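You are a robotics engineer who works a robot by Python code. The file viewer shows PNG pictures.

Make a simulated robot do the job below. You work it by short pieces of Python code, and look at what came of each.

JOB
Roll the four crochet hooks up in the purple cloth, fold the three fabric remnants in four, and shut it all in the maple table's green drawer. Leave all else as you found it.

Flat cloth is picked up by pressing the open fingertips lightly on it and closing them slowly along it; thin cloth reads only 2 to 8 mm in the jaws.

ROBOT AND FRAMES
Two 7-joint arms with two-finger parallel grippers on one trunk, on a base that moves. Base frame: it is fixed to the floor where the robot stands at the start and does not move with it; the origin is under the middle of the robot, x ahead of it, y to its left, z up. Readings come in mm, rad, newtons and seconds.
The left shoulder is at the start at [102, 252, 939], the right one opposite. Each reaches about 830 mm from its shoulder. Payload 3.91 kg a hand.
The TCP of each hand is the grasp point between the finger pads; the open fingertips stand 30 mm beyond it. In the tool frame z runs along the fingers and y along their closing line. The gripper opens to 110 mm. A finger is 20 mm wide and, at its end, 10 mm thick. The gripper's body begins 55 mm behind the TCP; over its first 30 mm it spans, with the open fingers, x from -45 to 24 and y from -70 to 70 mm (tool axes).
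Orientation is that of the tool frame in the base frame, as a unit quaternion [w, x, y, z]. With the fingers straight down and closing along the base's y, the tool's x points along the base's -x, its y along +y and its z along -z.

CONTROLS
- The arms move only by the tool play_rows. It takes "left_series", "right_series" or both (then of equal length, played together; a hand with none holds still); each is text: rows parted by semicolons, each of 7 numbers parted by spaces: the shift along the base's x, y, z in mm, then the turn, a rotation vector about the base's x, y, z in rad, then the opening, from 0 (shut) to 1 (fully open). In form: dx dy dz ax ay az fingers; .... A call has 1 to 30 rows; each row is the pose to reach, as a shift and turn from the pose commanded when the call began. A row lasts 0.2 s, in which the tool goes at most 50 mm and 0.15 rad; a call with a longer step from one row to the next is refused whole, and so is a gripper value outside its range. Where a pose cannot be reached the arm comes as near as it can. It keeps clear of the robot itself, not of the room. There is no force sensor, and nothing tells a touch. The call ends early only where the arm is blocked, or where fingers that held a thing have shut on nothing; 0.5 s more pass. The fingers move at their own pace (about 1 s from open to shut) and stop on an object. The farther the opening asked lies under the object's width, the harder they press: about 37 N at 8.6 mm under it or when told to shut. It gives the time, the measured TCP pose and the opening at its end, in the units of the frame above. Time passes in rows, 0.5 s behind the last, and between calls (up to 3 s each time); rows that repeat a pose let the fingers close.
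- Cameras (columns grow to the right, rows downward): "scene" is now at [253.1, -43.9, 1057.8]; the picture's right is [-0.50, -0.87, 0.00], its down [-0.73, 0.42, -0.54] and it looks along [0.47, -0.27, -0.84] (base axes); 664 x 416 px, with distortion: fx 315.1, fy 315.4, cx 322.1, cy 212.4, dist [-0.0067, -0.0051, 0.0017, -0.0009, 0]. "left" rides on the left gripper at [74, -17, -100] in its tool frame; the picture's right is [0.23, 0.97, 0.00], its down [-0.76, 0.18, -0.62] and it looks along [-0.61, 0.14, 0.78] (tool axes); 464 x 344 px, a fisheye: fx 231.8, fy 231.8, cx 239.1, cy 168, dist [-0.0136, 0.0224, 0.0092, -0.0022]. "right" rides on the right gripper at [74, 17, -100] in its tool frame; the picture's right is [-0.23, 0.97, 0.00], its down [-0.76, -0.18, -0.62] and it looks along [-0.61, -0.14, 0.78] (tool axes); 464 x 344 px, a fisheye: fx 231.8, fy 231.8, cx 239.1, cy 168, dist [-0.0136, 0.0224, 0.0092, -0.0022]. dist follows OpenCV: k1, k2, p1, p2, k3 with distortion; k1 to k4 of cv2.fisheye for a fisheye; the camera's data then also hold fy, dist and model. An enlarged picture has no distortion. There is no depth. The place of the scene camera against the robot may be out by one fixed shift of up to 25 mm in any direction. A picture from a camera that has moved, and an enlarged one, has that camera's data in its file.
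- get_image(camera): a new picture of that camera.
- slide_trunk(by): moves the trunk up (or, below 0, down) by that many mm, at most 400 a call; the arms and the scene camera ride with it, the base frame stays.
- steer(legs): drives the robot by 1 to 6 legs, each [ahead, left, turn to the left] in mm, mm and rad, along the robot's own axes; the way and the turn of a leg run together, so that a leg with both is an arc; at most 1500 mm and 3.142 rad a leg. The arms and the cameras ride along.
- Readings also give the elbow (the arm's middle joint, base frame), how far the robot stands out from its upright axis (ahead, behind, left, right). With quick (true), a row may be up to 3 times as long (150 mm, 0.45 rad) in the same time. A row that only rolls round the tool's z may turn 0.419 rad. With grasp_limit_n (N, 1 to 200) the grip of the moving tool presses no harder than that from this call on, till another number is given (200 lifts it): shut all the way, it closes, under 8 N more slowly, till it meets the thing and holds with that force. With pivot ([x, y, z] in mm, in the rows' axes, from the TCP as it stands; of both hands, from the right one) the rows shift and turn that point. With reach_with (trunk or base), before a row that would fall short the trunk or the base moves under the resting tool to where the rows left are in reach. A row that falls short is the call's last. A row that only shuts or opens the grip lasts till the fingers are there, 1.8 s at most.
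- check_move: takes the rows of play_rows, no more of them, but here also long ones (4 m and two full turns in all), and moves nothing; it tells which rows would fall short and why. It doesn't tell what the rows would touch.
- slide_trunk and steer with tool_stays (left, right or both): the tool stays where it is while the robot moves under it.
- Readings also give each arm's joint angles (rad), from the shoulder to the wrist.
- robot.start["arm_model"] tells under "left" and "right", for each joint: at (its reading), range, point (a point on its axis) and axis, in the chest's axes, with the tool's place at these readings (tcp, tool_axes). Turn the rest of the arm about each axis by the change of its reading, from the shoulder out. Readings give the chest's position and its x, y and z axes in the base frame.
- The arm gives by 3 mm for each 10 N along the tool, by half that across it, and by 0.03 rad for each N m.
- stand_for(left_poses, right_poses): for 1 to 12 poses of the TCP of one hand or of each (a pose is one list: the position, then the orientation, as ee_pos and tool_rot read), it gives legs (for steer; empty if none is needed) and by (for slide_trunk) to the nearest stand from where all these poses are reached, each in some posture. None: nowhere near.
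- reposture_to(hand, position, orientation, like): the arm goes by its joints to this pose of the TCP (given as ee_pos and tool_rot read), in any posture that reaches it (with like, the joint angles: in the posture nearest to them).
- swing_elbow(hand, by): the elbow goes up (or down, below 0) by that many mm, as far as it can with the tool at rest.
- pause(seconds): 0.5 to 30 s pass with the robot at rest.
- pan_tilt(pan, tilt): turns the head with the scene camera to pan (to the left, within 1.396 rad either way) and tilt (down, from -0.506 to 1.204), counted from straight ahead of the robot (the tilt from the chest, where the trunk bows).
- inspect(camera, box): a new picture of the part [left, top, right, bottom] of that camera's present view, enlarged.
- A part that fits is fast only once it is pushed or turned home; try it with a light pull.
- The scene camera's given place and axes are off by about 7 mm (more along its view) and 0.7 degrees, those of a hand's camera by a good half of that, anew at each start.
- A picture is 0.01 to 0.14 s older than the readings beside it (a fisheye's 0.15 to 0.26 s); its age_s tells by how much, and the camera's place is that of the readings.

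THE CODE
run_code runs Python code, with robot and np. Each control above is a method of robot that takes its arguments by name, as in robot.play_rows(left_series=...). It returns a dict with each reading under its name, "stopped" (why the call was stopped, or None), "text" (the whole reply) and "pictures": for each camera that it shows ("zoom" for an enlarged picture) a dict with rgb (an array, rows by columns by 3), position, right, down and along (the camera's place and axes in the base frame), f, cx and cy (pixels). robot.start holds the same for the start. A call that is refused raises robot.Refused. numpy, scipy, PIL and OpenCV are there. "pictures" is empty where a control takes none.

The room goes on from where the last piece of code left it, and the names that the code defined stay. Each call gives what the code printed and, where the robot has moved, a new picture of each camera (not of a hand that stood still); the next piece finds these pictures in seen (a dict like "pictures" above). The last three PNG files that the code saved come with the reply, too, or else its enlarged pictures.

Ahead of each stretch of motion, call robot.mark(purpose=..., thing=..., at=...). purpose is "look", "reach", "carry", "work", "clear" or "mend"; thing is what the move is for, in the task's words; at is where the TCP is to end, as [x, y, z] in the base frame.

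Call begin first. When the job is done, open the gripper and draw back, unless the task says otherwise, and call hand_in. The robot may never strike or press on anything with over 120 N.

Request:
begin()

```text
The code runs in /workdir/runs/start0.
time_s: 0.0
left_ee_pos: [368.8, -6.6, 745.5]
left_tool_rot: [0.001, 0.0, 1.0, 0.001]
left_grip_width: 110.0
left_joint angles: [2.128, 0.213, -1.475, 2.098, 1.497, -1.695, 1.876]
left_elbow: [431.2, 293.0, 900.0]
right_ee_pos: [353.2, -386.2, 779.1]
right_tool_rot: [0.003, -0.001, 1.0, -0.004]
right_grip_width: 110.0
right_joint angles: [0.873, 1.831, -0.201, 2.414, 1.731, -1.381, 0.775]
right_elbow: [114.9, -575.0, 1023.0]
trunk travel left (down, up): [-199.0, 316.0]
robot x, y, heading: [1.1, 0.0, 0.002]
stands out: [500.0, 320.0, 360.0, 650.0]
chest position: [85.9, 0.0, 951.4]
chest axes: [[0.7765, 0.0, -0.6301], [0.0, 1.0, 0.0], [0.6301, 0.0, 0.7765]]
head pan, tilt: [-0.522, 0.995]
at 0 s; pictures: scene, right, left
```

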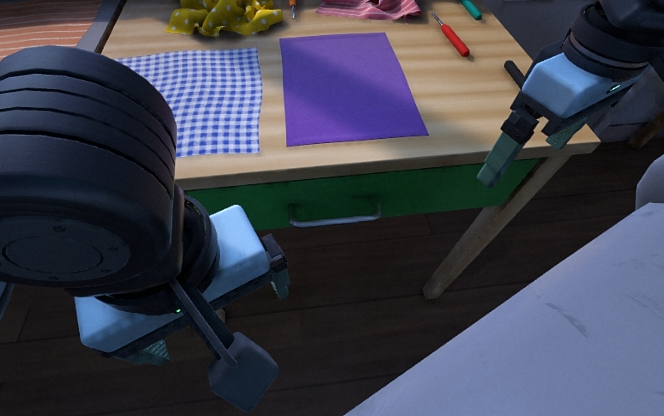

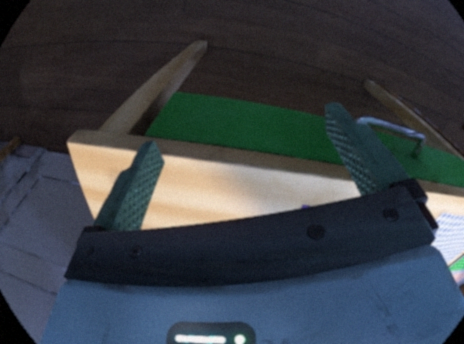

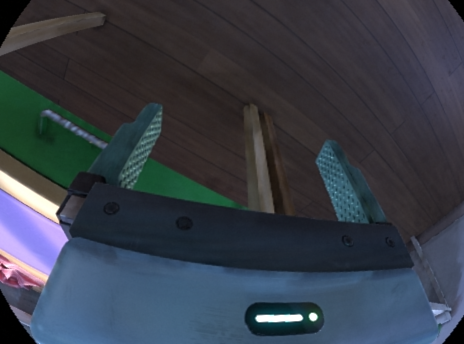

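```python
import json
for k,v in robot.start.items():
    if k=='pictures':
        for c,p in v.items():
            print(c,{kk:vv for kk,vv in p.items() if kk!='rgb'})
    else: print(k, v)
print([m for m in dir(robot) if not m.startswith('_')])
import os; print(os.getcwd(), os.listdir('.'))
```

```text
stopped None
text time_s: 0.0
left_ee_pos: [368.8, -6.6, 745.5]
left_tool_rot: [0.001, 0.0, 1.0, 0.001]
left_grip_width: 110.0
left_joint angles: [2.128, 0.213, -1.475, 2.098, 1.497, -1.695, 1.876]
left_elbow: [431.2, 293.0, 900.0]
right_ee_pos: [353.2, -386.2, 779.1]
right_tool_rot: [0.003, -0.001, 1.0, -0.004]
right_grip_width: 110.0
right_joint angles: [0.873, 1.831, -0.201, 2.414, 1.731, -1.381, 0.775]
right_elbow: [114.9, -575.0, 1023.0]
trunk travel left (down, up): [-199.0, 316.0]
robot x, y, heading: [1.1, 0.0, 0.002]
stands out: [500.0, 320.0, 360.0, 650.0]
chest position: [85.9, 0.0, 951.4]
chest axes: [[0.7765, 0.0, -0.6301], [0.0, 1.0, 0.0], [0.6301, 0.0, 0.7765]]
head pan, tilt: [-0.522, 0.995]
time_s 0.0
left_ee_pos [368.8, -6.6, 745.5]
left_tool_rot [0.001, 0.0, 1.0, 0.001]
left_grip_width 110.0
left_joint angles [2.128, 0.213, -1.475, 2.098, 1.497, -1.695, 1.876]
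left_elbow [431.2, 293.0, 900.0]
right_ee_pos [353.2, -386.2, 779.1]
right_tool_rot [0.003, -0.001, 1.0, -0.004]
right_grip_width 110.0
right_joint angles [0.873, 1.831, -0.201, 2.414, 1.731, -1.381, 0.775]
right_elbow [114.9, -575.0, 1023.0]
trunk travel left (down, up) [-199.0, 316.0]
robot x, y, heading [1.1, 0.0, 0.002]
stands out [500.0, 320.0, 360.0, 650.0]
chest position [85.9, 0.0, 951.4]
chest axes [[0.7765, 0.0, -0.6301], [0.0, 1.0, 0.0], [0.6301, 0.0, 0.7765]]
head pan, tilt [-0.522, 0.995]
scene {'position': array([ 253.1,  -43.9, 1057.8]), 'right': array([-0.4988, -0.8667,  0.    ]), 'down': array([-0.7268,  0.4183, -0.5448]), 'along': array([ 0.4721, -0.2718, -0.8386]), 'f': 315.1, 'cx': 322.1, 'cy': 212.4, 'fy': 315.4, 'dist': array([-0.0067, -0.0051,  0.0017, -0.0009,  0.    ]), 'model': 'radial', 'age_s': 0.109}
right {'position': array([ 278.9, -368.5,  880.1]), 'right': array([ 0.2267,  0.974 , -0.0067]), 'down': array([ 0.7586, -0.1722,  0.6284]), 'along': array([ 0.6109, -0.1476, -0.7779]), 'f': 231.8, 'cx': 239.1, 'cy': 168.0, 'fy': 231.8, 'dist': array([-0.0136,  0.0224,  0.0092, -0.0022]), 'model': 'fisheye', 'age_s': 0.229}
left {'position': array([296.1, -25.1, 844.7]), 'right': array([-0.2268,  0.974 ,  0.0018]), 'down': array([0.7601, 0.1759, 0.6255]), 'along': array([ 0.6089,  0.1433, -0.7802]), 'f': 231.8, 'cx': 239.1, 'cy': 168.0, 'fy': 231.8, 'dist': array([-0.0136,  0.0224,  0.0092, -0.0022]), 'model': 'fisheye', 'age_s': 0.2}
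arm_model {'left': {'at': [2.12738, 0.21293, -1.47445, 2.09806, 1.49819, -1.69506, 1.87553], 'range': [[-1.15192, 2.96706], [-0.40143, 2.56563], [-2.56563, 2.56563], [0.03491, 2.51327], [-2.86234, 2.86234], [-2.00713, 2.00713], [-3.00197, 3.00197]], 'point': [[20.0, 182.0, 0.0], [20.0, 252.0, 0.0], [102.9, 273.1, 51.6], [300.0, 293.1, 177.6], [293.3, 190.8, 184.8], [229.1, -7.0, 165.3], [263.8, -6.9, 122.7]], 'axis': [[0.0, -1.0, 0.0], [-0.5283, 0.0, 0.849], [-0.8299, -0.2113, -0.5164], [0.5431, -0.0941, -0.8344], [0.3073, 0.947, 0.0932], [-0.7399, 0.2994, -0.6024], [-0.6319, -0.0022, 0.775]], 'slides': [False, False, False, False, False, False, False], 'tcp': [349.1, -6.6, 18.1], 'tool_axes': [[-0.775, -0.0007, -0.6319], [-0.002, 1.0, 0.0013], [0.6319, 0.0022, -0.775]]}, 'right': {'at': [0.87284, 1.83068, -0.20124, 2.41292, 1.73067, -1.38125, 0.7751], 'range': [[-1.15192, 2.96706], [-0.40143, 2.56563], [-2.56563, 2.56563], [0.03491, 2.51327], [-2.86234, 2.86234], [-2.00713, 2.00713], [-3.00197, 3.00197]], 'point': [[20.0, -182.0, 0.0], [20.0, -252.0, 0.0], [0.3, -348.5, 16.5], [-22.2, -575.2, 73.8], [56.6, -528.1, 120.0], [195.5, -384.6, 181.4], [230.3, -385.1, 138.9]], 'axis': [[0.0, -1.0, 0.0], [-0.6426, 0.0, -0.7662], [-0.1969, -0.9664, 0.1651], [-0.597, 0.2518, 0.7617], [0.6647, 0.6868, 0.294], [0.5384, -0.7132, 0.4488], [0.634, -0.0081, -0.7733]], 'slides': [False, False, False, False, False, False, False], 'tcp': [315.9, -386.2, 34.5], 'tool_axes': [[-0.7734, -0.0016, -0.634], [0.0039, 1.0, -0.0073], [0.634, -0.0081, -0.7733]]}}
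['Refused', 'start']
/workdir/runs/start0 ['now.json', '.link', '.new', '.mark', '.shown', 'printed.txt', 'pics']
at 0 s; pictures: none, as the robot has not moved
```

```python
import cv2
from PIL import Image
from scipy.spatial.transform import Rotation as R
import pickle
PICS={}
def keep(name,p):
    PICS[name]=p
    with open('pics_store.pkl','wb') as f: pickle.dump(PICS,f)
keep('s0',robot.start['pictures']['scene']);keep('l0',robot.start['pictures']['left']);keep('r0',robot.start['pictures']['right'])
def ray(p,u,v):
    f=p['f'];fy=p.get('fy',f)
    K=np.array([[f,0,p['cx']],[0,fy,p['cy']],[0,0,1.]])
    pt=np.array([[[u,v]]],float)
    m=p.get('model')
    if m=='fisheye':
        n=cv2.fisheye.undistortPoints(pt,K,np.array(p['dist'],float))[0,0]
    elif m=='radial':
        n=cv2.undistortPoints(pt,K,np.array(p['dist'],float))[0,0]
    else:
        n=np.array([(u-p['cx'])/f,(v-p['cy'])/fy])
    d=n[0]*np.array(p['right'])+n[1]*np.array(p['down'])+np.array(p['along'])
    return np.array(p['position'],float),d/np.linalg.norm(d)
def onz(p,u,v,z):
    o,d=ray(p,u,v); t=(z-o[2])/d[2]; return o+t*d
def proj(p,X):
    X=np.atleast_2d(np.array(X,float))-np.array(p['position'])
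    c=np.stack([X@np.array(p['right']),X@np.array(p['down']),X@np.array(p['along'])],1)
    f=p['f'];fy=p.get('fy',f)
    K=np.array([[f,0,p['cx']],[0,fy,p['cy']],[0,0,1.]])
    m=p.get('model')
    if m=='fisheye':
        r=np.hypot(c[:,0],c[:,1]); th=np.arctan2(r,c[:,2]); k=p['dist']
        td=th*(1+k[0]*th**2+k[1]*th**4+k[2]*th**6+k[3]*th**8)
        s=td/np.maximum(r,1e-9)
        return np.stack([f*c[:,0]*s+p['cx'],fy*c[:,1]*s+p['cy']],1)
    x=c[:,0]/c[:,2];y=c[:,1]/c[:,2]
    if m=='radial':
        k1,k2,p1,p2,k3=p['dist']; r2=x*x+y*y; s=1+k1*r2+k2*r2**2+k3*r2**3
        x,y=x*s+2*p1*x*y+p2*(r2+2*x*x), y*s+p1*(r2+2*y*y)+2*p2*x*y
    return np.stack([f*x+p['cx'],fy*y+p['cy']],1)
def tri(*obs):
    A=np.zeros((3,3));b=np.zeros(3);rs=[]
    for p,u,v in obs:
        o,d=ray(p,u,v);M=np.eye(3)-np.outer(d,d);A+=M;b+=M@o;rs.append((o,M))
    X=np.linalg.solve(A,b)
    return X,[float(np.linalg.norm(M@(X-o))) for o,M in rs]
def save(p,name,scale=2):
    im=p['rgb'] if isinstance(p,dict) else p
    im=cv2.resize(np.ascontiguousarray(im),None,fx=scale,fy=scale,interpolation=cv2.INTER_CUBIC)
    Image.fromarray(im).save(name)
np.set_printoptions(precision=1,suppress=True)
robot.mark(purpose='look',thing='maple table',at=[368.8,-6.6,745.5])
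r=robot.pan_tilt(pan=-0.35,tilt=0.65)
print(r['text']); print(r['pictures'].keys())
```

```text
time_s: 1.2
left_ee_pos: [368.8, -6.6, 745.5]
left_tool_rot: [0.001, 0.0, 1.0, 0.001]
left_grip_width: 110.0
left_joint angles: [2.128, 0.213, -1.475, 2.098, 1.497, -1.695, 1.876]
left_elbow: [431.2, 293.0, 900.0]
right_ee_pos: [353.2, -386.2, 779.1]
right_tool_rot: [0.003, -0.001, 1.0, -0.004]
right_grip_width: 110.0
right_joint angles: [0.873, 1.831, -0.201, 2.414, 1.731, -1.381, 0.775]
right_elbow: [114.9, -575.0, 1023.0]
trunk travel left (down, up): [-199.0, 316.0]
robot x, y, heading: [1.1, 0.0, 0.002]
stands out: [500.0, 320.0, 360.0, 650.0]
chest position: [85.9, 0.0, 951.4]
chest axes: [[0.7765, 0.0, -0.6301], [0.0, 1.0, 0.0], [0.6301, 0.0, 0.7765]]
head pan, tilt: [-0.353, 0.649]
dict_keys([])
at 1 s; pictures: scene
```

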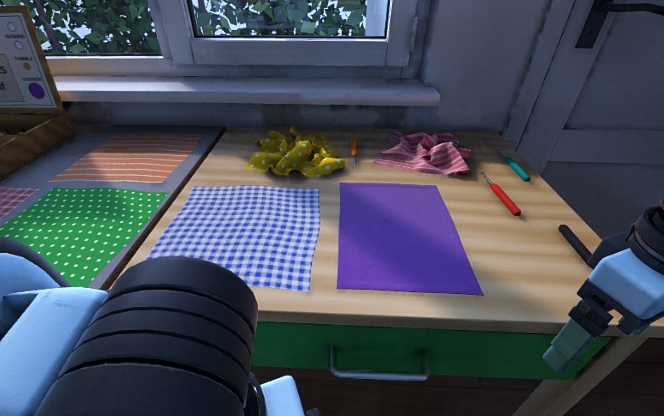

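```python
keep('s1',seen['scene'])
print({k:v for k,v in seen['scene'].items() if k!='rgb'})
for i,b in enumerate([[220,100,420,225],[360,110,600,260],[0,0,200,200]]):
    r=robot.inspect(camera='scene',box=b)
    p=r['pictures']['zoom']; keep(f'z1_{i}',p)
    print({k:v for k,v in p.items() if k!='rgb'},p['rgb'].shape)
```

```text
{'position': array([ 283.1,  -39.1, 1092.9]), 'right': array([-0.3, -0.9,  0. ]), 'down': array([-0.6,  0.2, -0.8]), 'along': array([ 0.7, -0.3, -0.6]), 'f': 315.1, 'cx': 322.1, 'cy': 212.4, 'fy': 315.4, 'dist': array([-0., -0.,  0., -0.,  0.]), 'model': 'radial', 'age_s': 0.138}
{'position': array([ 283.1,  -39.1, 1092.9]), 'right': array([-0.3, -0.9,  0. ]), 'down': array([-0.6,  0.2, -0.8]), 'along': array([ 0.7, -0.3, -0.6]), 'f': 1042.8, 'cx': 338.6, 'cy': 373.2, 'age_s': 0.138} (415, 664, 3)
{'position': array([ 283.1,  -39.1, 1092.9]), 'right': array([-0.3, -0.9,  0. ]), 'down': array([-0.6,  0.2, -0.8]), 'along': array([ 0.7, -0.3, -0.6]), 'f': 857.5, 'cx': -103.2, 'cy': 284.3, 'age_s': 0.138} (415, 664, 3)
{'position': array([ 283.1,  -39.1, 1092.9]), 'right': array([-0.3, -0.9,  0. ]), 'down': array([-0.6,  0.2, -0.8]), 'along': array([ 0.7, -0.3, -0.6]), 'f': 635.7, 'cx': 719.2, 'cy': 440.1, 'age_s': 0.138} (415, 664, 3)
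at 1 s; pictures: 004_zoom.png, 005_zoom.png, 006_zoom.png
```

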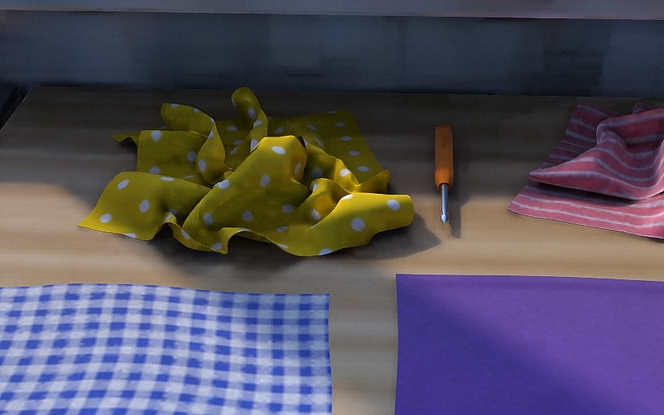

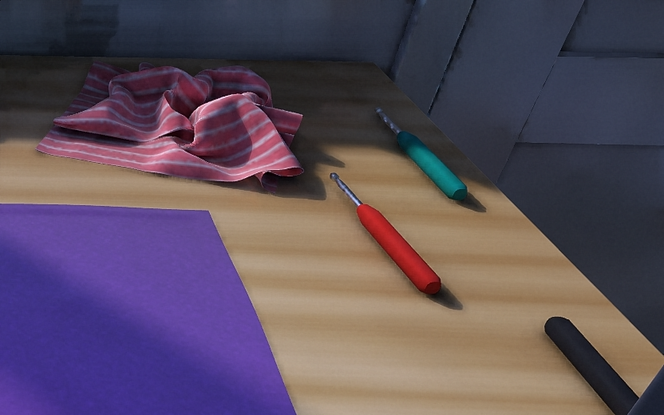

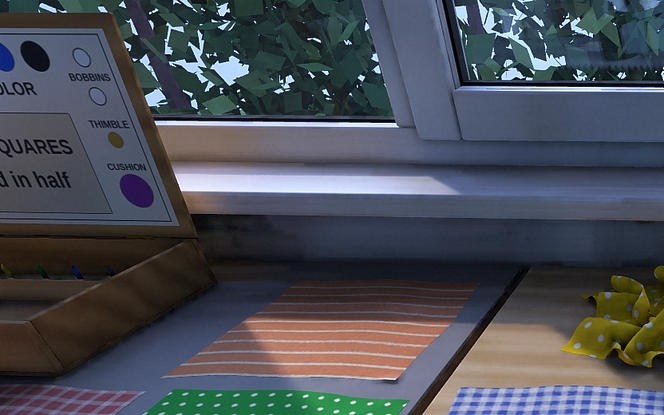

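```python
np.set_printoptions(precision=3,suppress=True)
save(PICS['s0'],'a.png',2);save(PICS['r0'],'b.png',3);save(PICS['l0'],'c.png',3)
```

```text
at 1 s; pictures: a.png, b.png, c.png
```

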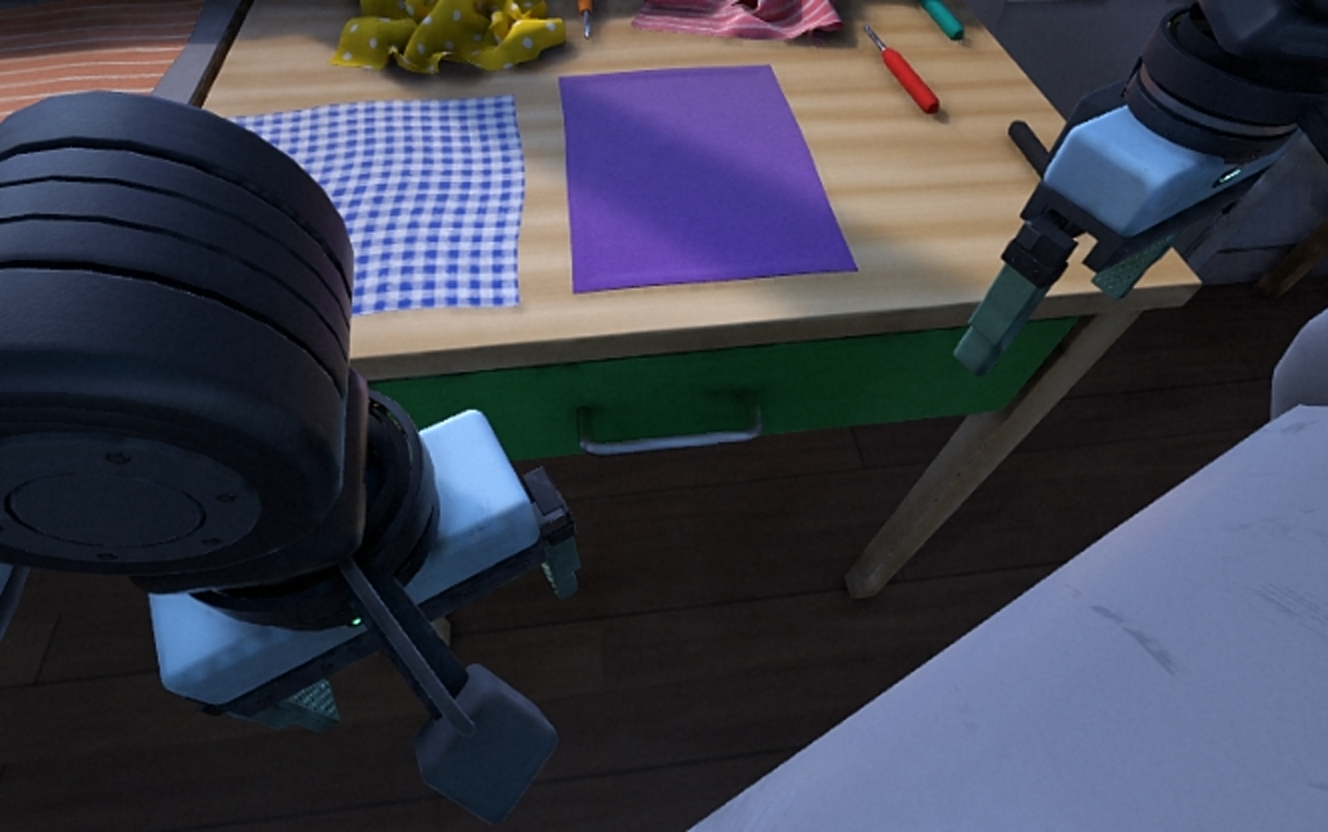

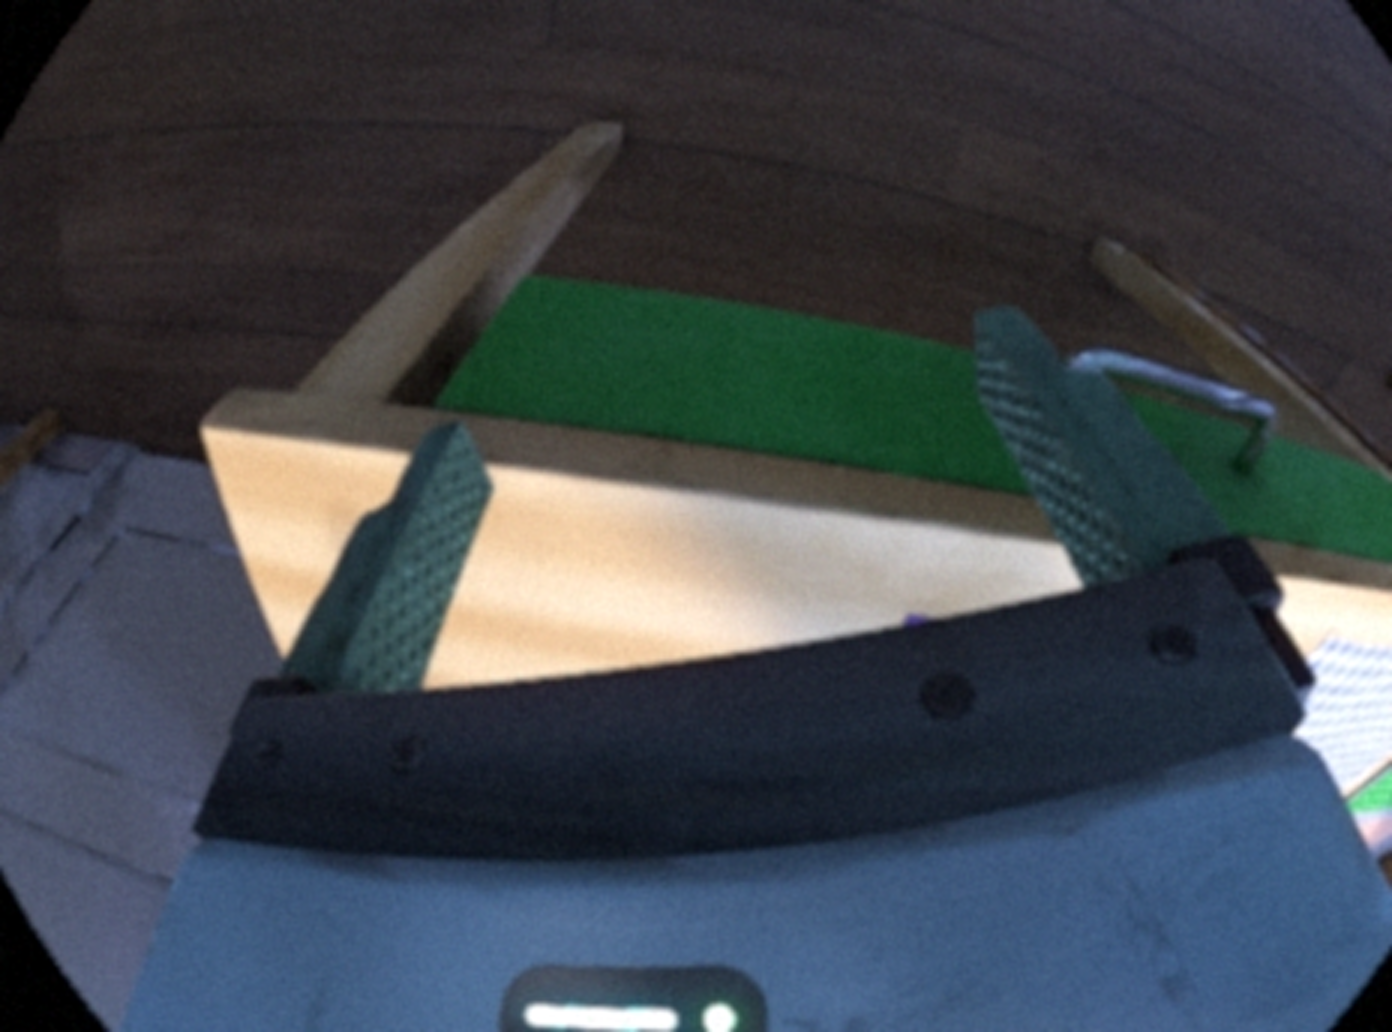

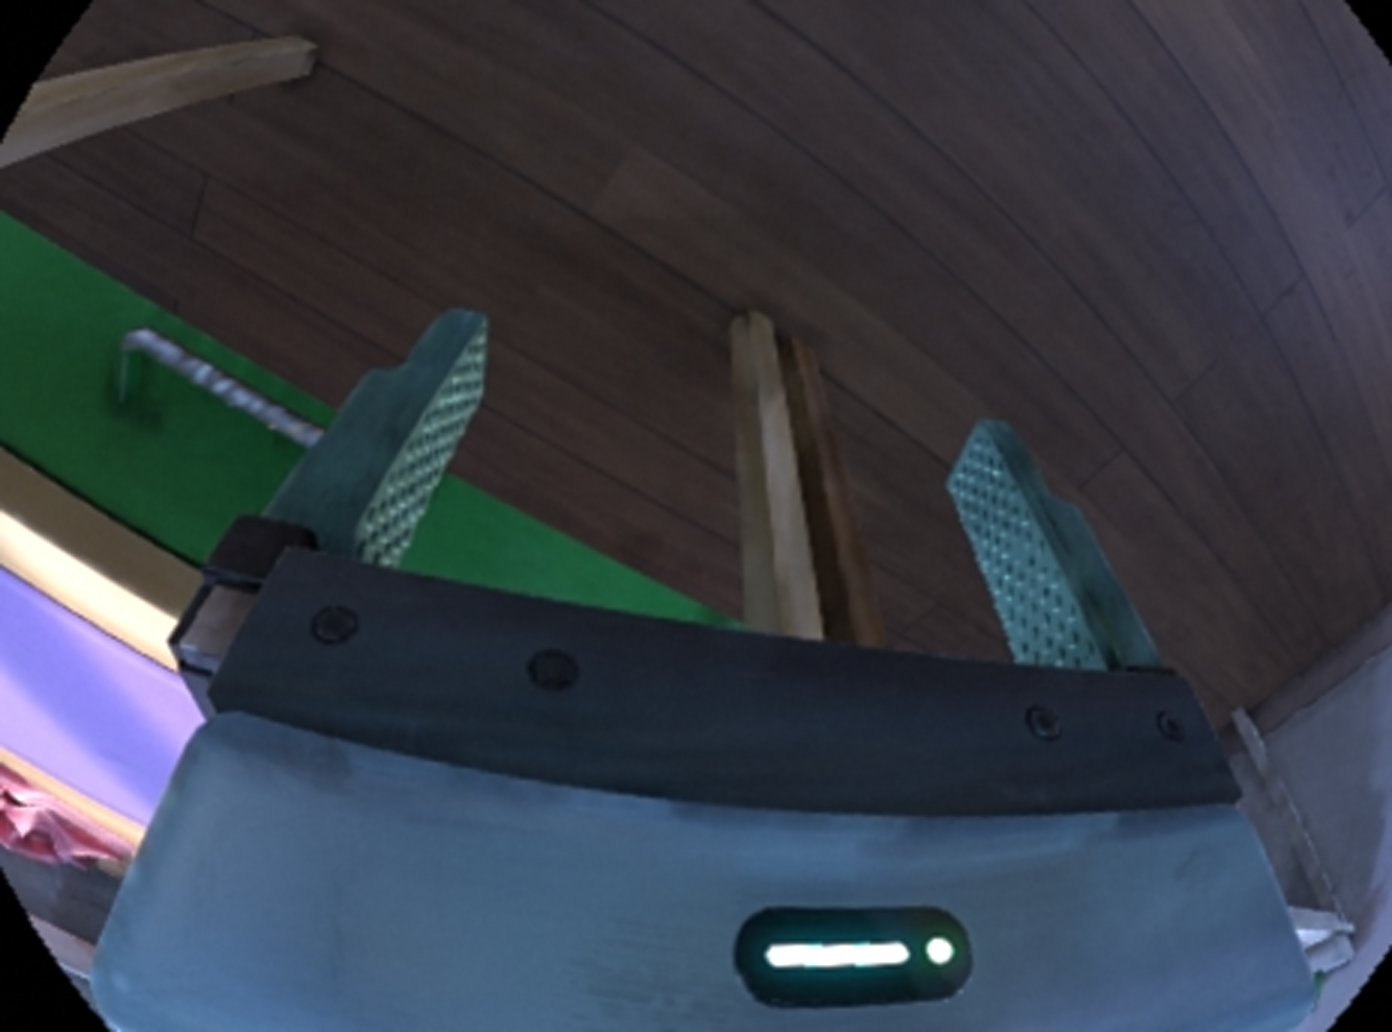

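```python
def U(p,u,v,s): return (p,(u+.5)/s-.5,(v+.5)/s-.5)
s0,r0,l0,s1=[PICS[k] for k in('s0','r0','l0','s1')]
print('corner',tri(U(s0,1202,282,2),U(r0,202,427,3)))
print('purple nr',tri(U(s0,858,270,2),U(r0,908,616,3),U(s1,483,295,1)))
print('ging nr',tri(U(s0,518,305,2),U(r0,1330,637,3),U(s1,310,291,1)))
print('handle L',tri(U(s0,587,448,2),U(r0,1268,408,3),U(s1,335,374,1)))
print('handle R',tri(U(s0,757,433,2),U(r0,1082,358,3),U(l0,135,337,3),U(s1,427,378,1)))
print('handle R base',tri(U(s0,752,395,2),U(l0,124,400,3),U(s1,423,352,1)))
print('handle L base',tri(U(s0,581,410,2),U(r0,1245,467,3),U(s1,334,347,1)))
print('foot',tri(U(s0,860,597,2),U(r0,615,127,3),U(l0,313,55,3)))
print('drawer BR',tri(U(s0,1003,410,2),U(r0,525,278,3)))
print('drawer TR',tri(U(s0,1080,316,2),U(r0,437,405,3)))
```

```text
corner (array([ 327.199, -515.864,  760.203]), [6.741829736285149, 6.741829736285027])
purple nr (array([ 468.985, -348.577,  730.97 ]), [6.967392524661504, 9.174270139338773, 2.355756412882154])
ging nr (array([ 560.16 , -121.039,  730.076]), [7.416548469695508, 10.29627752505608, 3.3961943860344914])
handle L (array([ 481.768, -129.989,  638.424]), [10.050257810960813, 10.367750121832511, 2.0288768948013263])
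handle R (array([ 431.687, -248.864,  636.122]), [8.182782571974348, 5.407134553571453, 6.190303677177219, 3.7258999323310698])
handle R base (array([ 478.374, -281.757,  615.305]), [4.1363138371009045, 1.4427975342923351, 2.7270032424477835])
handle L base (array([ 514.269, -141.075,  644.045]), [8.074165847434875, 11.056252135904877, 4.170597688865613])
foot (array([ 367.375, -526.788,   -5.041]), [6.713979171750083, 5.159095552895221, 8.728499350498154])
drawer BR (array([ 363.067, -476.435,  597.02 ]), [4.602836595157006, 4.602836595157049])
drawer TR (array([ 361.381, -473.639,  716.508]), [7.468818873915727, 7.468818873915727])
at 1 s; pictures: none, as the robot has not moved
```

```python
z=745
for n,(u,v) in dict(tbl_fl_far=(226,127),tbl_far_r=(497,134),edgeL=(105,293),front1=(258,309),front2=(550,322),pFL=(339,182),pFR=(437,185),pNL=(337,289),pNR=(483,295),gFL=(193,186),gFR=(320,188),gNR=(310,291)).items():
    print(n,onz(s1,u,v,z))
for n,(u,v) in dict(f1=(355,358),f2=(1202,282),pNL=(573,293),pNR=(858,270),pFL=(559,77),pFR=(771,65)).items():
    print(n,onz(s0,u/2,v/2,z))
def topview(p,z,x0,x1,y0,y1,res=1.0,ang=0,org=(0,0),grid=50):
    xs=np.arange(x1,x0,-res);ys=np.arange(y1,y0,-res)
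    X,Y=np.meshgrid(xs,ys,indexing='ij')
    c,s=np.cos(ang),np.sin(ang)
    P=np.stack([org[0]+c*X.ravel()-s*Y.ravel(),org[1]+s*X.ravel()+c*Y.ravel(),np.full(X.size,z)],1)
    uv=proj(p,P).astype(np.float32)
    im=cv2.remap(np.ascontiguousarray(p['rgb']),uv[:,0].reshape(X.shape),uv[:,1].reshape(X.shape),cv2.INTER_CUBIC)
    if grid:
        ov=im.copy()
        for x in np.arange(np.ceil(x0/grid)*grid,x1,grid):
            r_=int(round((x1-x)/res));cv2.line(ov,(0,r_),(im.shape[1],r_),(255,255,255),1)
        for y in np.arange(np.ceil(y0/grid)*grid,y1,grid):
            c_=int(round((y1-y)/res));cv2.line(ov,(c_,0),(c_,im.shape[0]),(255,255,255),1)
        im=cv2.addWeighted(im,.75,ov,.25,0)
        for x in np.arange(np.ceil(x0/grid)*grid,x1,grid):
            r_=int(round((x1-x)/res));cv2.putText(im,str(int(x)),(2,r_-2),0,.4,(0,255,255),1)
        for y in np.arange(np.ceil(y0/grid)*grid,y1,grid):
            c_=int(round((y1-y)/res));cv2.putText(im,str(int(y)),(c_+2,12),0,.4,(0,255,255),1)
    return im
Image.fromarray(topview(s1,745,350,1150,-500,500,1.0,ang=-0.42)).save('a.png')
```

```text
tbl_fl_far [1186.131  -80.008  745.   ]
tbl_far_r [ 881.928 -771.032  745.   ]
edgeL [645.524 144.343 745.   ]
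front1 [547.448 -47.637 745.   ]
front2 [ 400.601 -388.65   745.   ]
pFL [ 800.045 -267.256  745.   ]
pFR [ 719.471 -453.249  745.   ]
pNL [ 542.008 -156.474  745.   ]
pNR [ 463.603 -339.217  745.   ]
gFL [889.775  20.247 745.   ]
gFR [ 792.021 -222.024  745.   ]
gNR [ 551.676 -120.337  745.   ]
f1 [565.061 -11.141 745.   ]
f2 [ 337.548 -546.359  745.   ]
pNL [ 546.877 -156.721  745.   ]
pNR [ 466.884 -341.377  745.   ]
pFL [ 802.557 -269.055  745.   ]
pFR [ 722.088 -452.975  745.   ]
at 1 s; pictures: a.png
```

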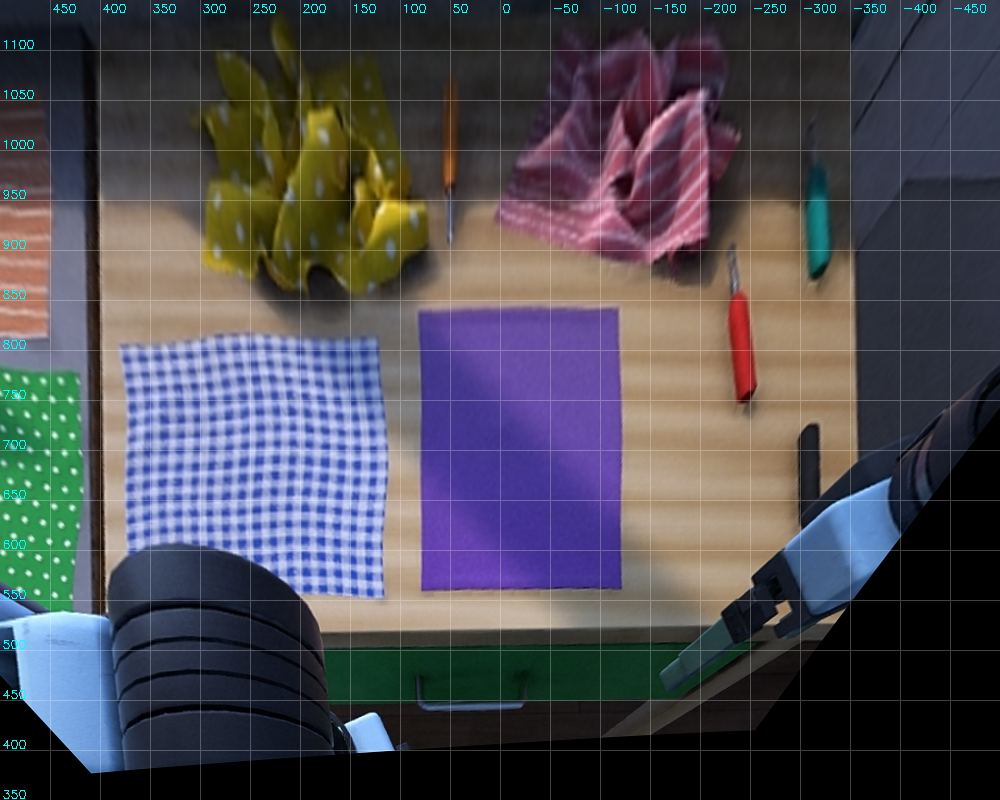

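```python
robot.mark(purpose='reach',thing='maple table',at=[353,-386,959])
r=robot.slide_trunk(by=180)
print(r['text'])
```

```text
time_s: 4.1
left_ee_pos: [368.9, -6.2, 924.6]
left_tool_rot: [0.003, -0.001, 1.0, 0.002]
left_grip_width: 110.0
left_joint angles: [1.777, 0.194, -1.293, 2.004, 1.384, -1.888, 1.742]
left_elbow: [387.9, 288.0, 1024.9]
right_ee_pos: [352.8, -385.9, 958.5]
right_tool_rot: [0.003, -0.002, 1.0, -0.003]
right_grip_width: 110.0
right_joint angles: [0.367, 1.89, 0.099, 2.307, 1.772, -1.33, 0.747]
right_elbow: [112.0, -567.1, 1215.9]
trunk travel left (down, up): [-379.0, 136.0]
robot x, y, heading: [1.1, 0.0, 0.002]
stands out: [450.0, 300.0, 360.0, 650.0]
chest position: [50.8, 0.0, 1123.4]
chest axes: [[0.877, 0.0001, -0.4805], [0.0, 1.0, 0.0001], [0.4805, -0.0001, 0.877]]
head pan, tilt: [-0.353, 0.649]
at 4 s; pictures: scene, right, left
```

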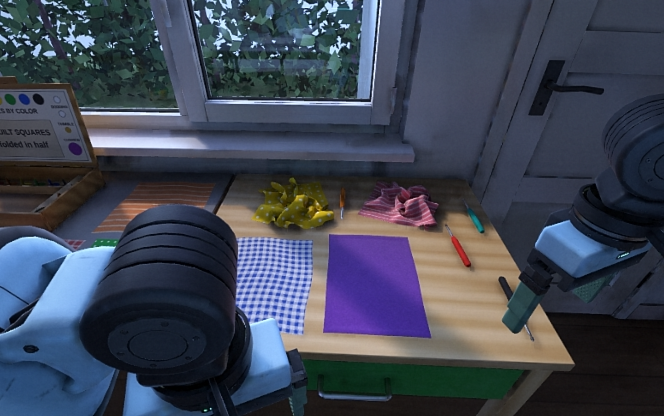

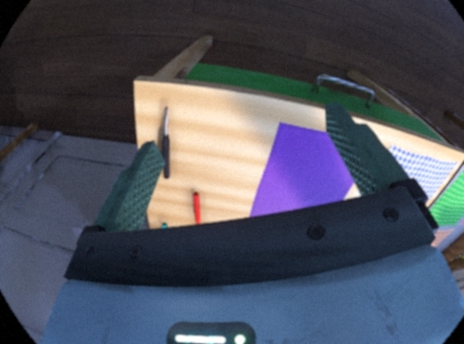

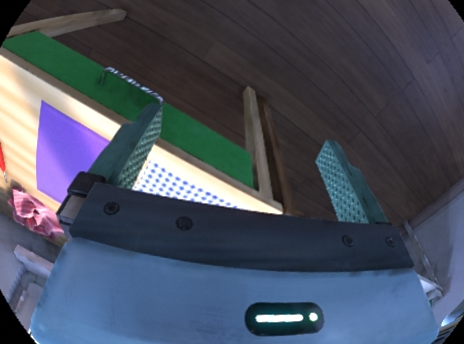

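```python
keep('s2',seen['scene']);keep('r2',seen['right']);keep('l2',seen['left'])
print({k:v for k,v in seen['scene'].items() if k!='rgb'})
for i,b in enumerate([[450,260,610,380],[300,130,520,280],[230,220,450,416]]):
    r=robot.inspect(camera='scene',box=b)
    p=r['pictures']['zoom']; keep(f'z2_{i}',p)
```

```text
{'position': array([ 229.1,  -39.2, 1279.6]), 'right': array([-0.346, -0.938, -0.   ]), 'down': array([-0.567,  0.209, -0.797]), 'along': array([ 0.748, -0.275, -0.604]), 'f': 315.1, 'cx': 322.1, 'cy': 212.4, 'fy': 315.4, 'dist': array([-0.007, -0.005,  0.002, -0.001,  0.   ]), 'model': 'radial', 'age_s': 0.117}
at 4 s; pictures: 009_zoom.png, 010_zoom.png, 011_zoom.png
```

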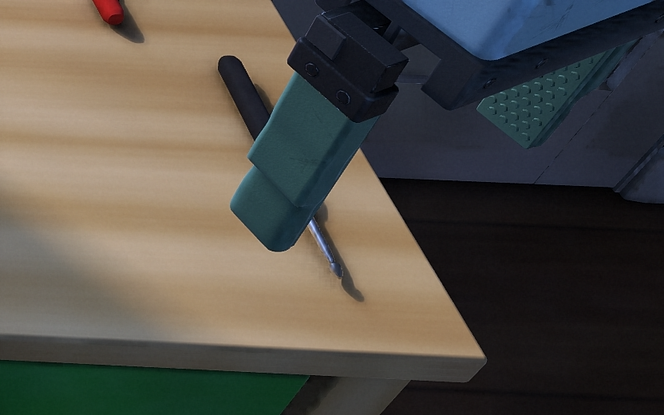

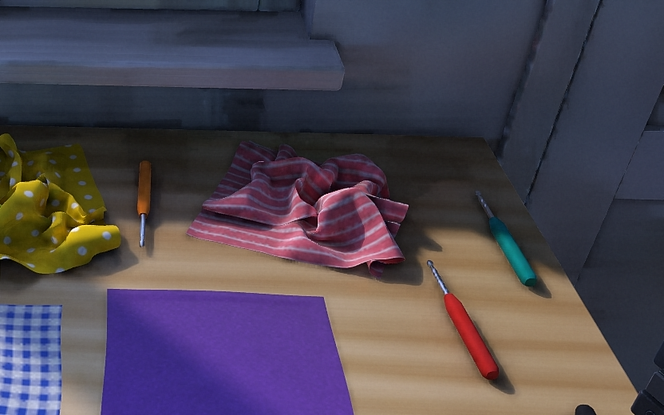

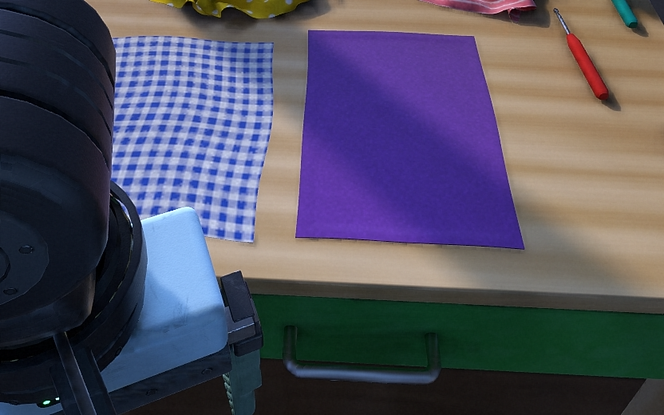

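```python
save(PICS['r2'],'b.png',3);save(PICS['l2'],'c.png',3);save(PICS['s2'],'a.png',2)
```

```text
at 4 s; pictures: b.png, c.png, a.png
```

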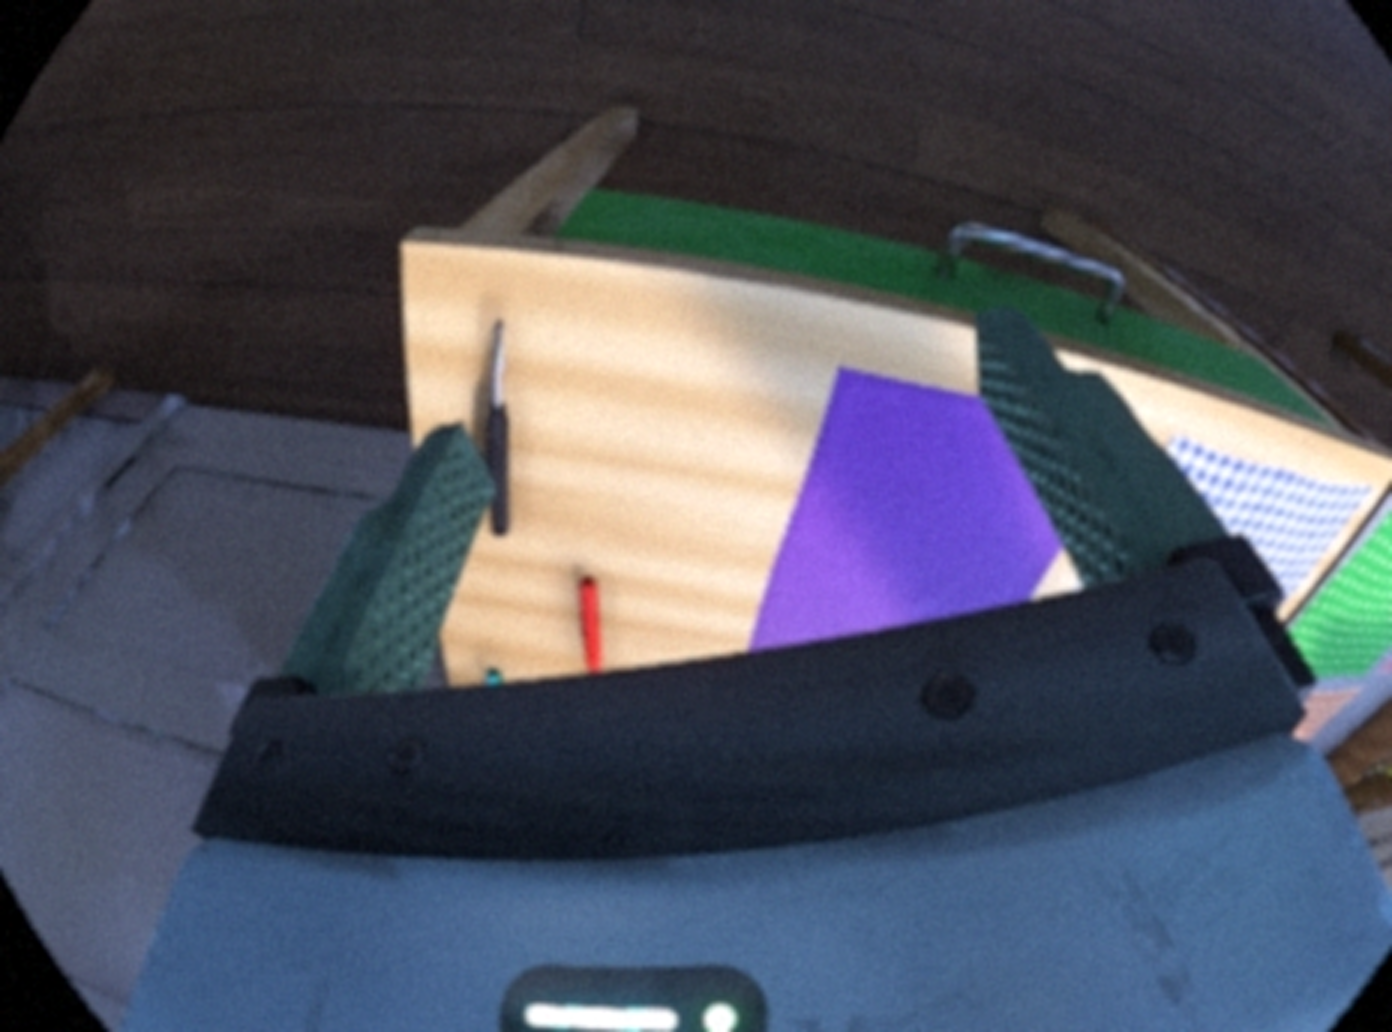

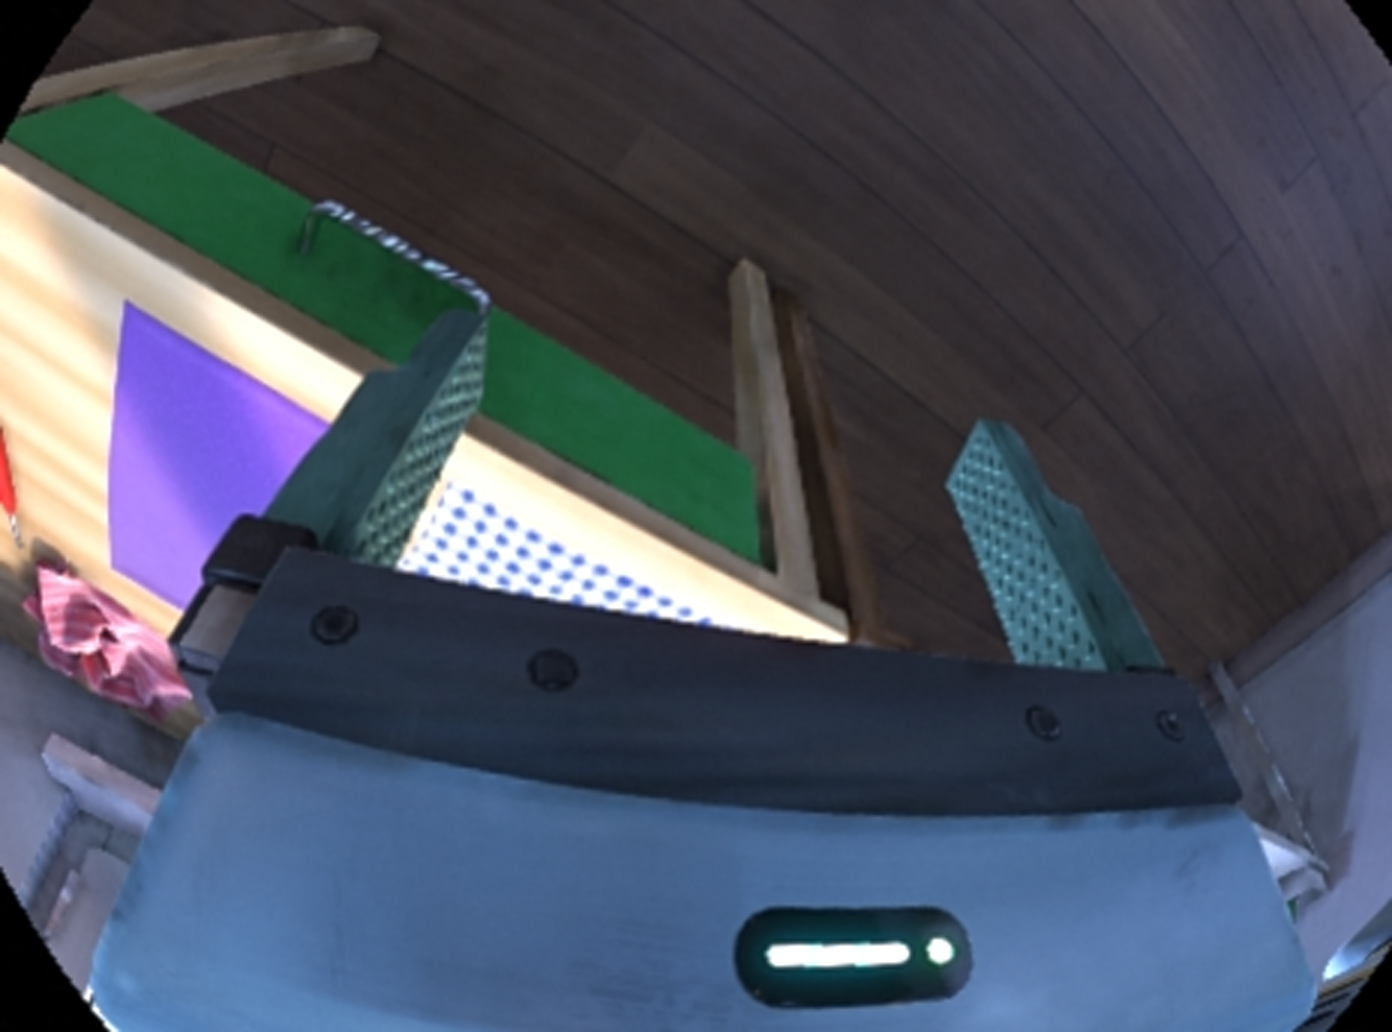

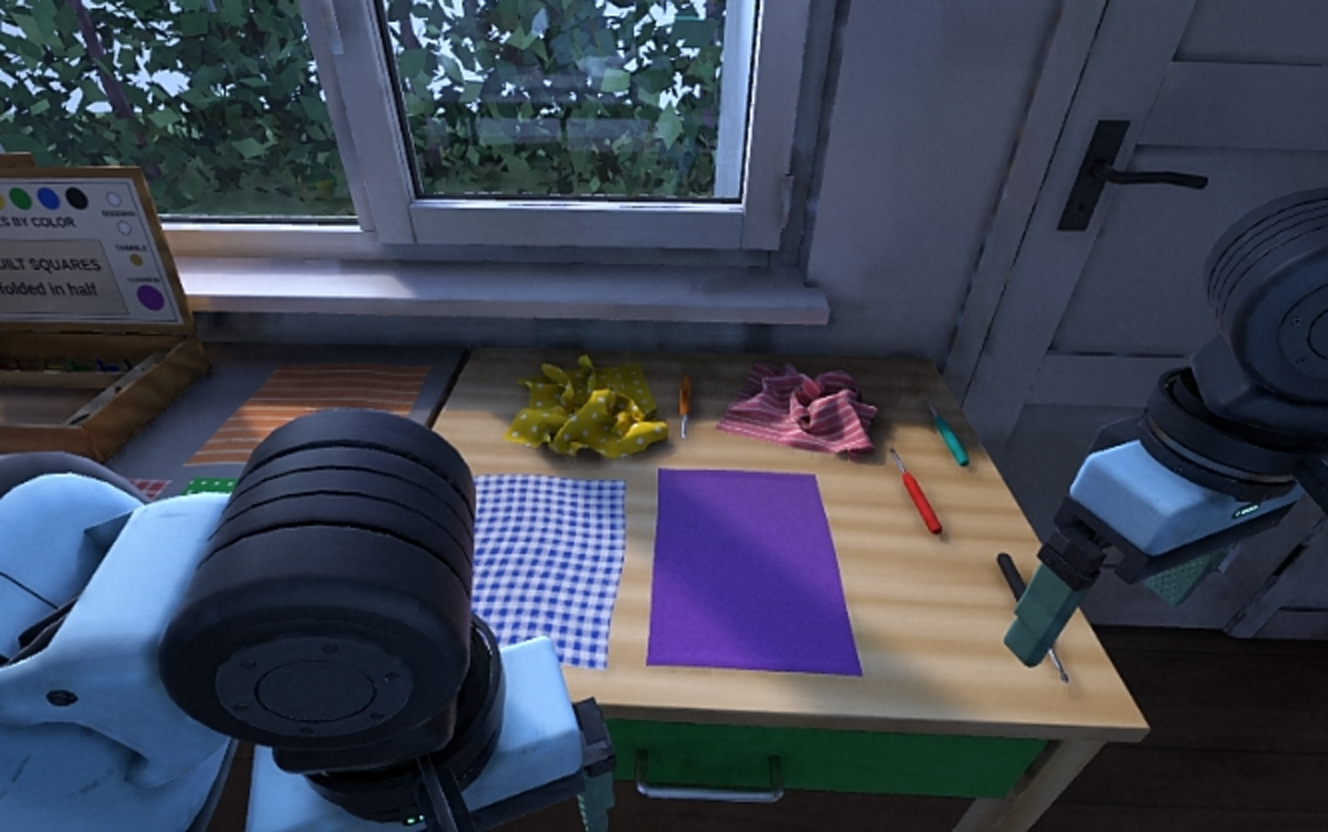

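```python
from scipy.optimize import least_squares
s2,r2,l2=[PICS[k] for k in('s2','r2','l2')]
OBS={
'corner':[('s0',1202,282,2),('r0',202,427,3),('s2',1148,728,2),('r2',401,241,3)],
'pNR':[('s0',858,270,2),('r0',908,616,3),('s1',483,295,1),('s2',862,675,2),('r2',839,367,3),('l2',125,299,3)],
'pNL':[('s0',573,293,2),('s1',337,289,1),('s2',647,664,2)],
'pFL':[('s0',559,77,2),('s1',339,182,1),('s2',659,468,2)],
'pFR':[('s0',771,65,2),('s1',437,185,1),('s2',816,475,2),('l2',112,567,3)],
'gNR':[('s0',518,305,2),('r0',1330,637,3),('s1',310,291,1),('s2',607,668,2),('r2',1177,432,3),('l2',446,480,3)],
'gFR':[('s0',513,96,2),('s1',320,188,1),('s2',626,481,2)],
'hL':[('s0',587,448,2),('r0',1268,408,3),('s1',335,374,1),('s2',643,790,2),('r2',1118,277,3),('l2',486,298,3)],
'hR':[('s0',757,433,2),('r0',1082,358,3),('l0',135,337,3),('s1',427,378,1),('s2',778,796,2),('r2',960,231,3),('l2',320,206,3)],
'hRb':[('s0',752,395,2),('l0',124,400,3),('s1',423,352,1),('s2',774,758,2),('r2',950,274,3),('l2',304,252,3)],
'hLb':[('s0',581,410,2),('r0',1245,467,3),('s1',334,347,1),('s2',640,752,2),('r2',1106,318,3)],
'foot':[('s0',860,597,2),('r0',615,127,3),('l0',313,55,3),('r2',631,113,3),('l2',378,40,3)],
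'dBR':[('s0',1003,410,2),('r0',525,278,3),('r2',592,188,3),('l2',113,93,3),('s2',1003,799,2)],
'dTR':[('s0',1080,316,2),('r0',437,405,3)],
'blacktip':[('s2',1067,681,2),('r2',499,321,3)],
'blackend':[('s2',1003,554,2),('r2',501,533,3),('s1',563,226,1),('s0',1015,123,2)],
'redend':[('s2',937,530,2),('r2',587,580,3),('s1',517,213,1),('s0',932,108,2)],
'sillR':[('s1',438,93,1),('s2',829,307,2),('l2',43,755,3)],
'farR':[('s1',497,134,1),('s2',931,360,2)],
'farL':[('s1',226,127,1),('s2',472,349,2)],
}
ONT=['corner','pNR','pNL','pFL','pFR','gNR','gFR','farR','farL']
def corr(p,kind,par,head=0.):
    q=dict(p); M=np.stack([p['right'],p['down'],p['along']],1)
    M2=M@R.from_rotvec(par[3:6]).as_matrix()
    pos=np.array(p['position'])+M@par[:3]
    if kind=='s': pos=pos+R.from_euler('z',head).apply(par[6:9])
    q['position']=pos;q['right'],q['down'],q['along']=M2.T
    return q
HEAD={}
def fit(OBS,ONT,extra=None):
    names=list(OBS)
    X0=np.array([tri(*[U(PICS[k],u,v,s) for k,u,v,s in OBS[n]])[0] for n in names])
    def unpack(x): return dict(s=x[:9],l=x[9:15],r=x[15:21]),x[21],x[22:].reshape(-1,3)
    def res(x):
        C,zt,X=unpack(x);out=[];cache={}
        for n,P in zip(names,X):
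            for k,u,v,s in OBS[n]:
                if k not in cache: cache[k]=corr(PICS[k],PICS[k].get('kind',k[0]),C[PICS[k].get('kind',k[0])],HEAD.get(k,0))
                out+=list((proj(cache[k],P)[0]-[(u+.5)/s-.5,(v+.5)/s-.5])/1.0)
            if n in ONT: out.append((P[2]-zt)/1.)
        out+=list(C['s'][:3]/[4,4,6])+list(C['s'][3:6]/.008)+list(C['s'][6:]/12)
        for k in 'lr': out+=list(C[k][:3]/3.5)+list(C[k][3:]/.006)
        if extra: out+=extra(C,zt,dict(zip(names,X)))
        return np.array(out)
    x0=np.r_[np.zeros(21),745,X0.ravel()]
    s=least_squares(res,x0,loss='soft_l1',x_scale='jac')
    C,zt,X=unpack(s.x);print('rms',np.sqrt(np.mean(s.fun**2)),'zt',zt,C)
    return C,zt,dict(zip(names,X))
CAL,zt,PT=fit(OBS,ONT)
a=PT['farL']-PT['farR'];print(np.arctan2(-a[0],a[1]));a=PT['farR']-PT['corner'];print(np.arctan2(a[1],a[0]));a=PT['hL']-PT['dBR'];
TH=-0.41
for n,P in PT.items(): print(n,P,R.from_euler('z',-TH).apply(P))
```

```text
rms 0.6013571353696003 zt 723.3370989775661 {'s': array([  0.714,  -0.622,   8.725,   0.003,  -0.001,   0.002,  -8.664,
        -3.138, -16.659]), 'l': array([-0.252,  0.748, -7.471, -0.001, -0.003, -0.003]), 'r': array([ 1.327, -0.023,  4.274,  0.001, -0.005,  0.006])}
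-0.4101033350549492
-0.4014577128902208
corner [ 333.378 -550.834  723.119] [ 525.316 -372.293  723.119]
pNR [ 463.018 -346.7    723.344] [ 562.841 -133.402  723.344]
pNL [ 542.566 -163.18   723.314] [562.644  66.617 723.314]
pFL [ 800.26  -275.568  723.303] [843.779  66.262 723.303]
pFR [ 718.449 -459.556  723.358] [ 842.088 -135.088  723.358]
gNR [ 550.947 -126.499  723.694] [555.709 103.598 723.694]
gFR [ 791.888 -227.548  723.326] [816.96  106.965 723.326]
hL [ 474.723 -133.691  635.443] [488.669  66.618 635.443]
hR [ 426.183 -249.073  637.438] [490.144 -58.55  637.438]
hRb [ 454.839 -260.416  643.703] [520.947 -57.53  643.703]
hLb [ 506.661 -144.136  640.471] [522.123  69.77  640.471]
foot [ 363.39  -523.342    6.588] [ 541.881 -335.117    6.588]
dBR [ 363.455 -480.739  577.947] [ 524.959 -296.02   577.947]
dTR [ 362.866 -480.349  697.019] [ 524.264 -295.897  697.019]
blacktip [ 390.442 -514.443  729.481] [ 563.145 -316.172  729.481]
blackend [ 526.508 -572.776  731.66 ] [ 711.185 -315.433  731.66 ]
redend [ 584.461 -534.618  726.648] [ 749.125 -257.337  726.648]
sillR [ 930.279 -593.891  837.244] [1089.909 -173.852  837.244]
farR [ 890.224 -787.222  723.265] [1130.237 -367.126  723.265]
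farL [1193.736  -89.099  723.327] [1130.316  394.12   723.327]
at 4 s; pictures: none, as the robot has not moved
```

```python
TH=-0.408; ZT=723.
RT=R.from_euler('z',TH)
def W(u,v,z): return RT.apply([u,v,z])
def T(P): return RT.inv().apply(P)
R0=R.from_quat([0,1,0,0])  # xyzw : fingers down, closing along y
def ori(yaw=0.,pitch=0.,roll=0.):
    # table frame: yaw about z, then pitch (tips lean ahead, +u) about v, then roll (tips lean to +v) about u
    return R.from_euler('x',roll)*R.from_euler('y',-pitch)*R.from_euler('z',yaw)*R0
def pose(u,v,h,o):
    q=(RT*o).as_quat(); return list(map(float,W(u,v,ZT+h)))+[float(q[3]),float(q[0]),float(q[1]),float(q[2])]
print(ori(0,.5).as_matrix())
for u in (900,1000,1100,1200,1400):
    try:
        r=robot.stand_for(left_poses=[pose(u,250,30,ori())],right_poses=[pose(u,-250,30,ori())])
        print(u,r['text'])
    except Exception as e: print(u,e)
```

```text
[[-0.878  0.     0.479]
 [ 0.     1.     0.   ]
 [-0.479  0.    -0.878]]
900 legs: [[375.0, -150.0, 0.0], [0.0, 0.0, -0.262]]
by: 0.0
1000 legs: [[375.0, -150.0, 0.0], [0.0, 0.0, -0.262]]
by: -200.0
1100 legs: None
by: None
1200 legs: None
by: None
1400 legs: None
by: None
at 4 s; pictures: scene
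```

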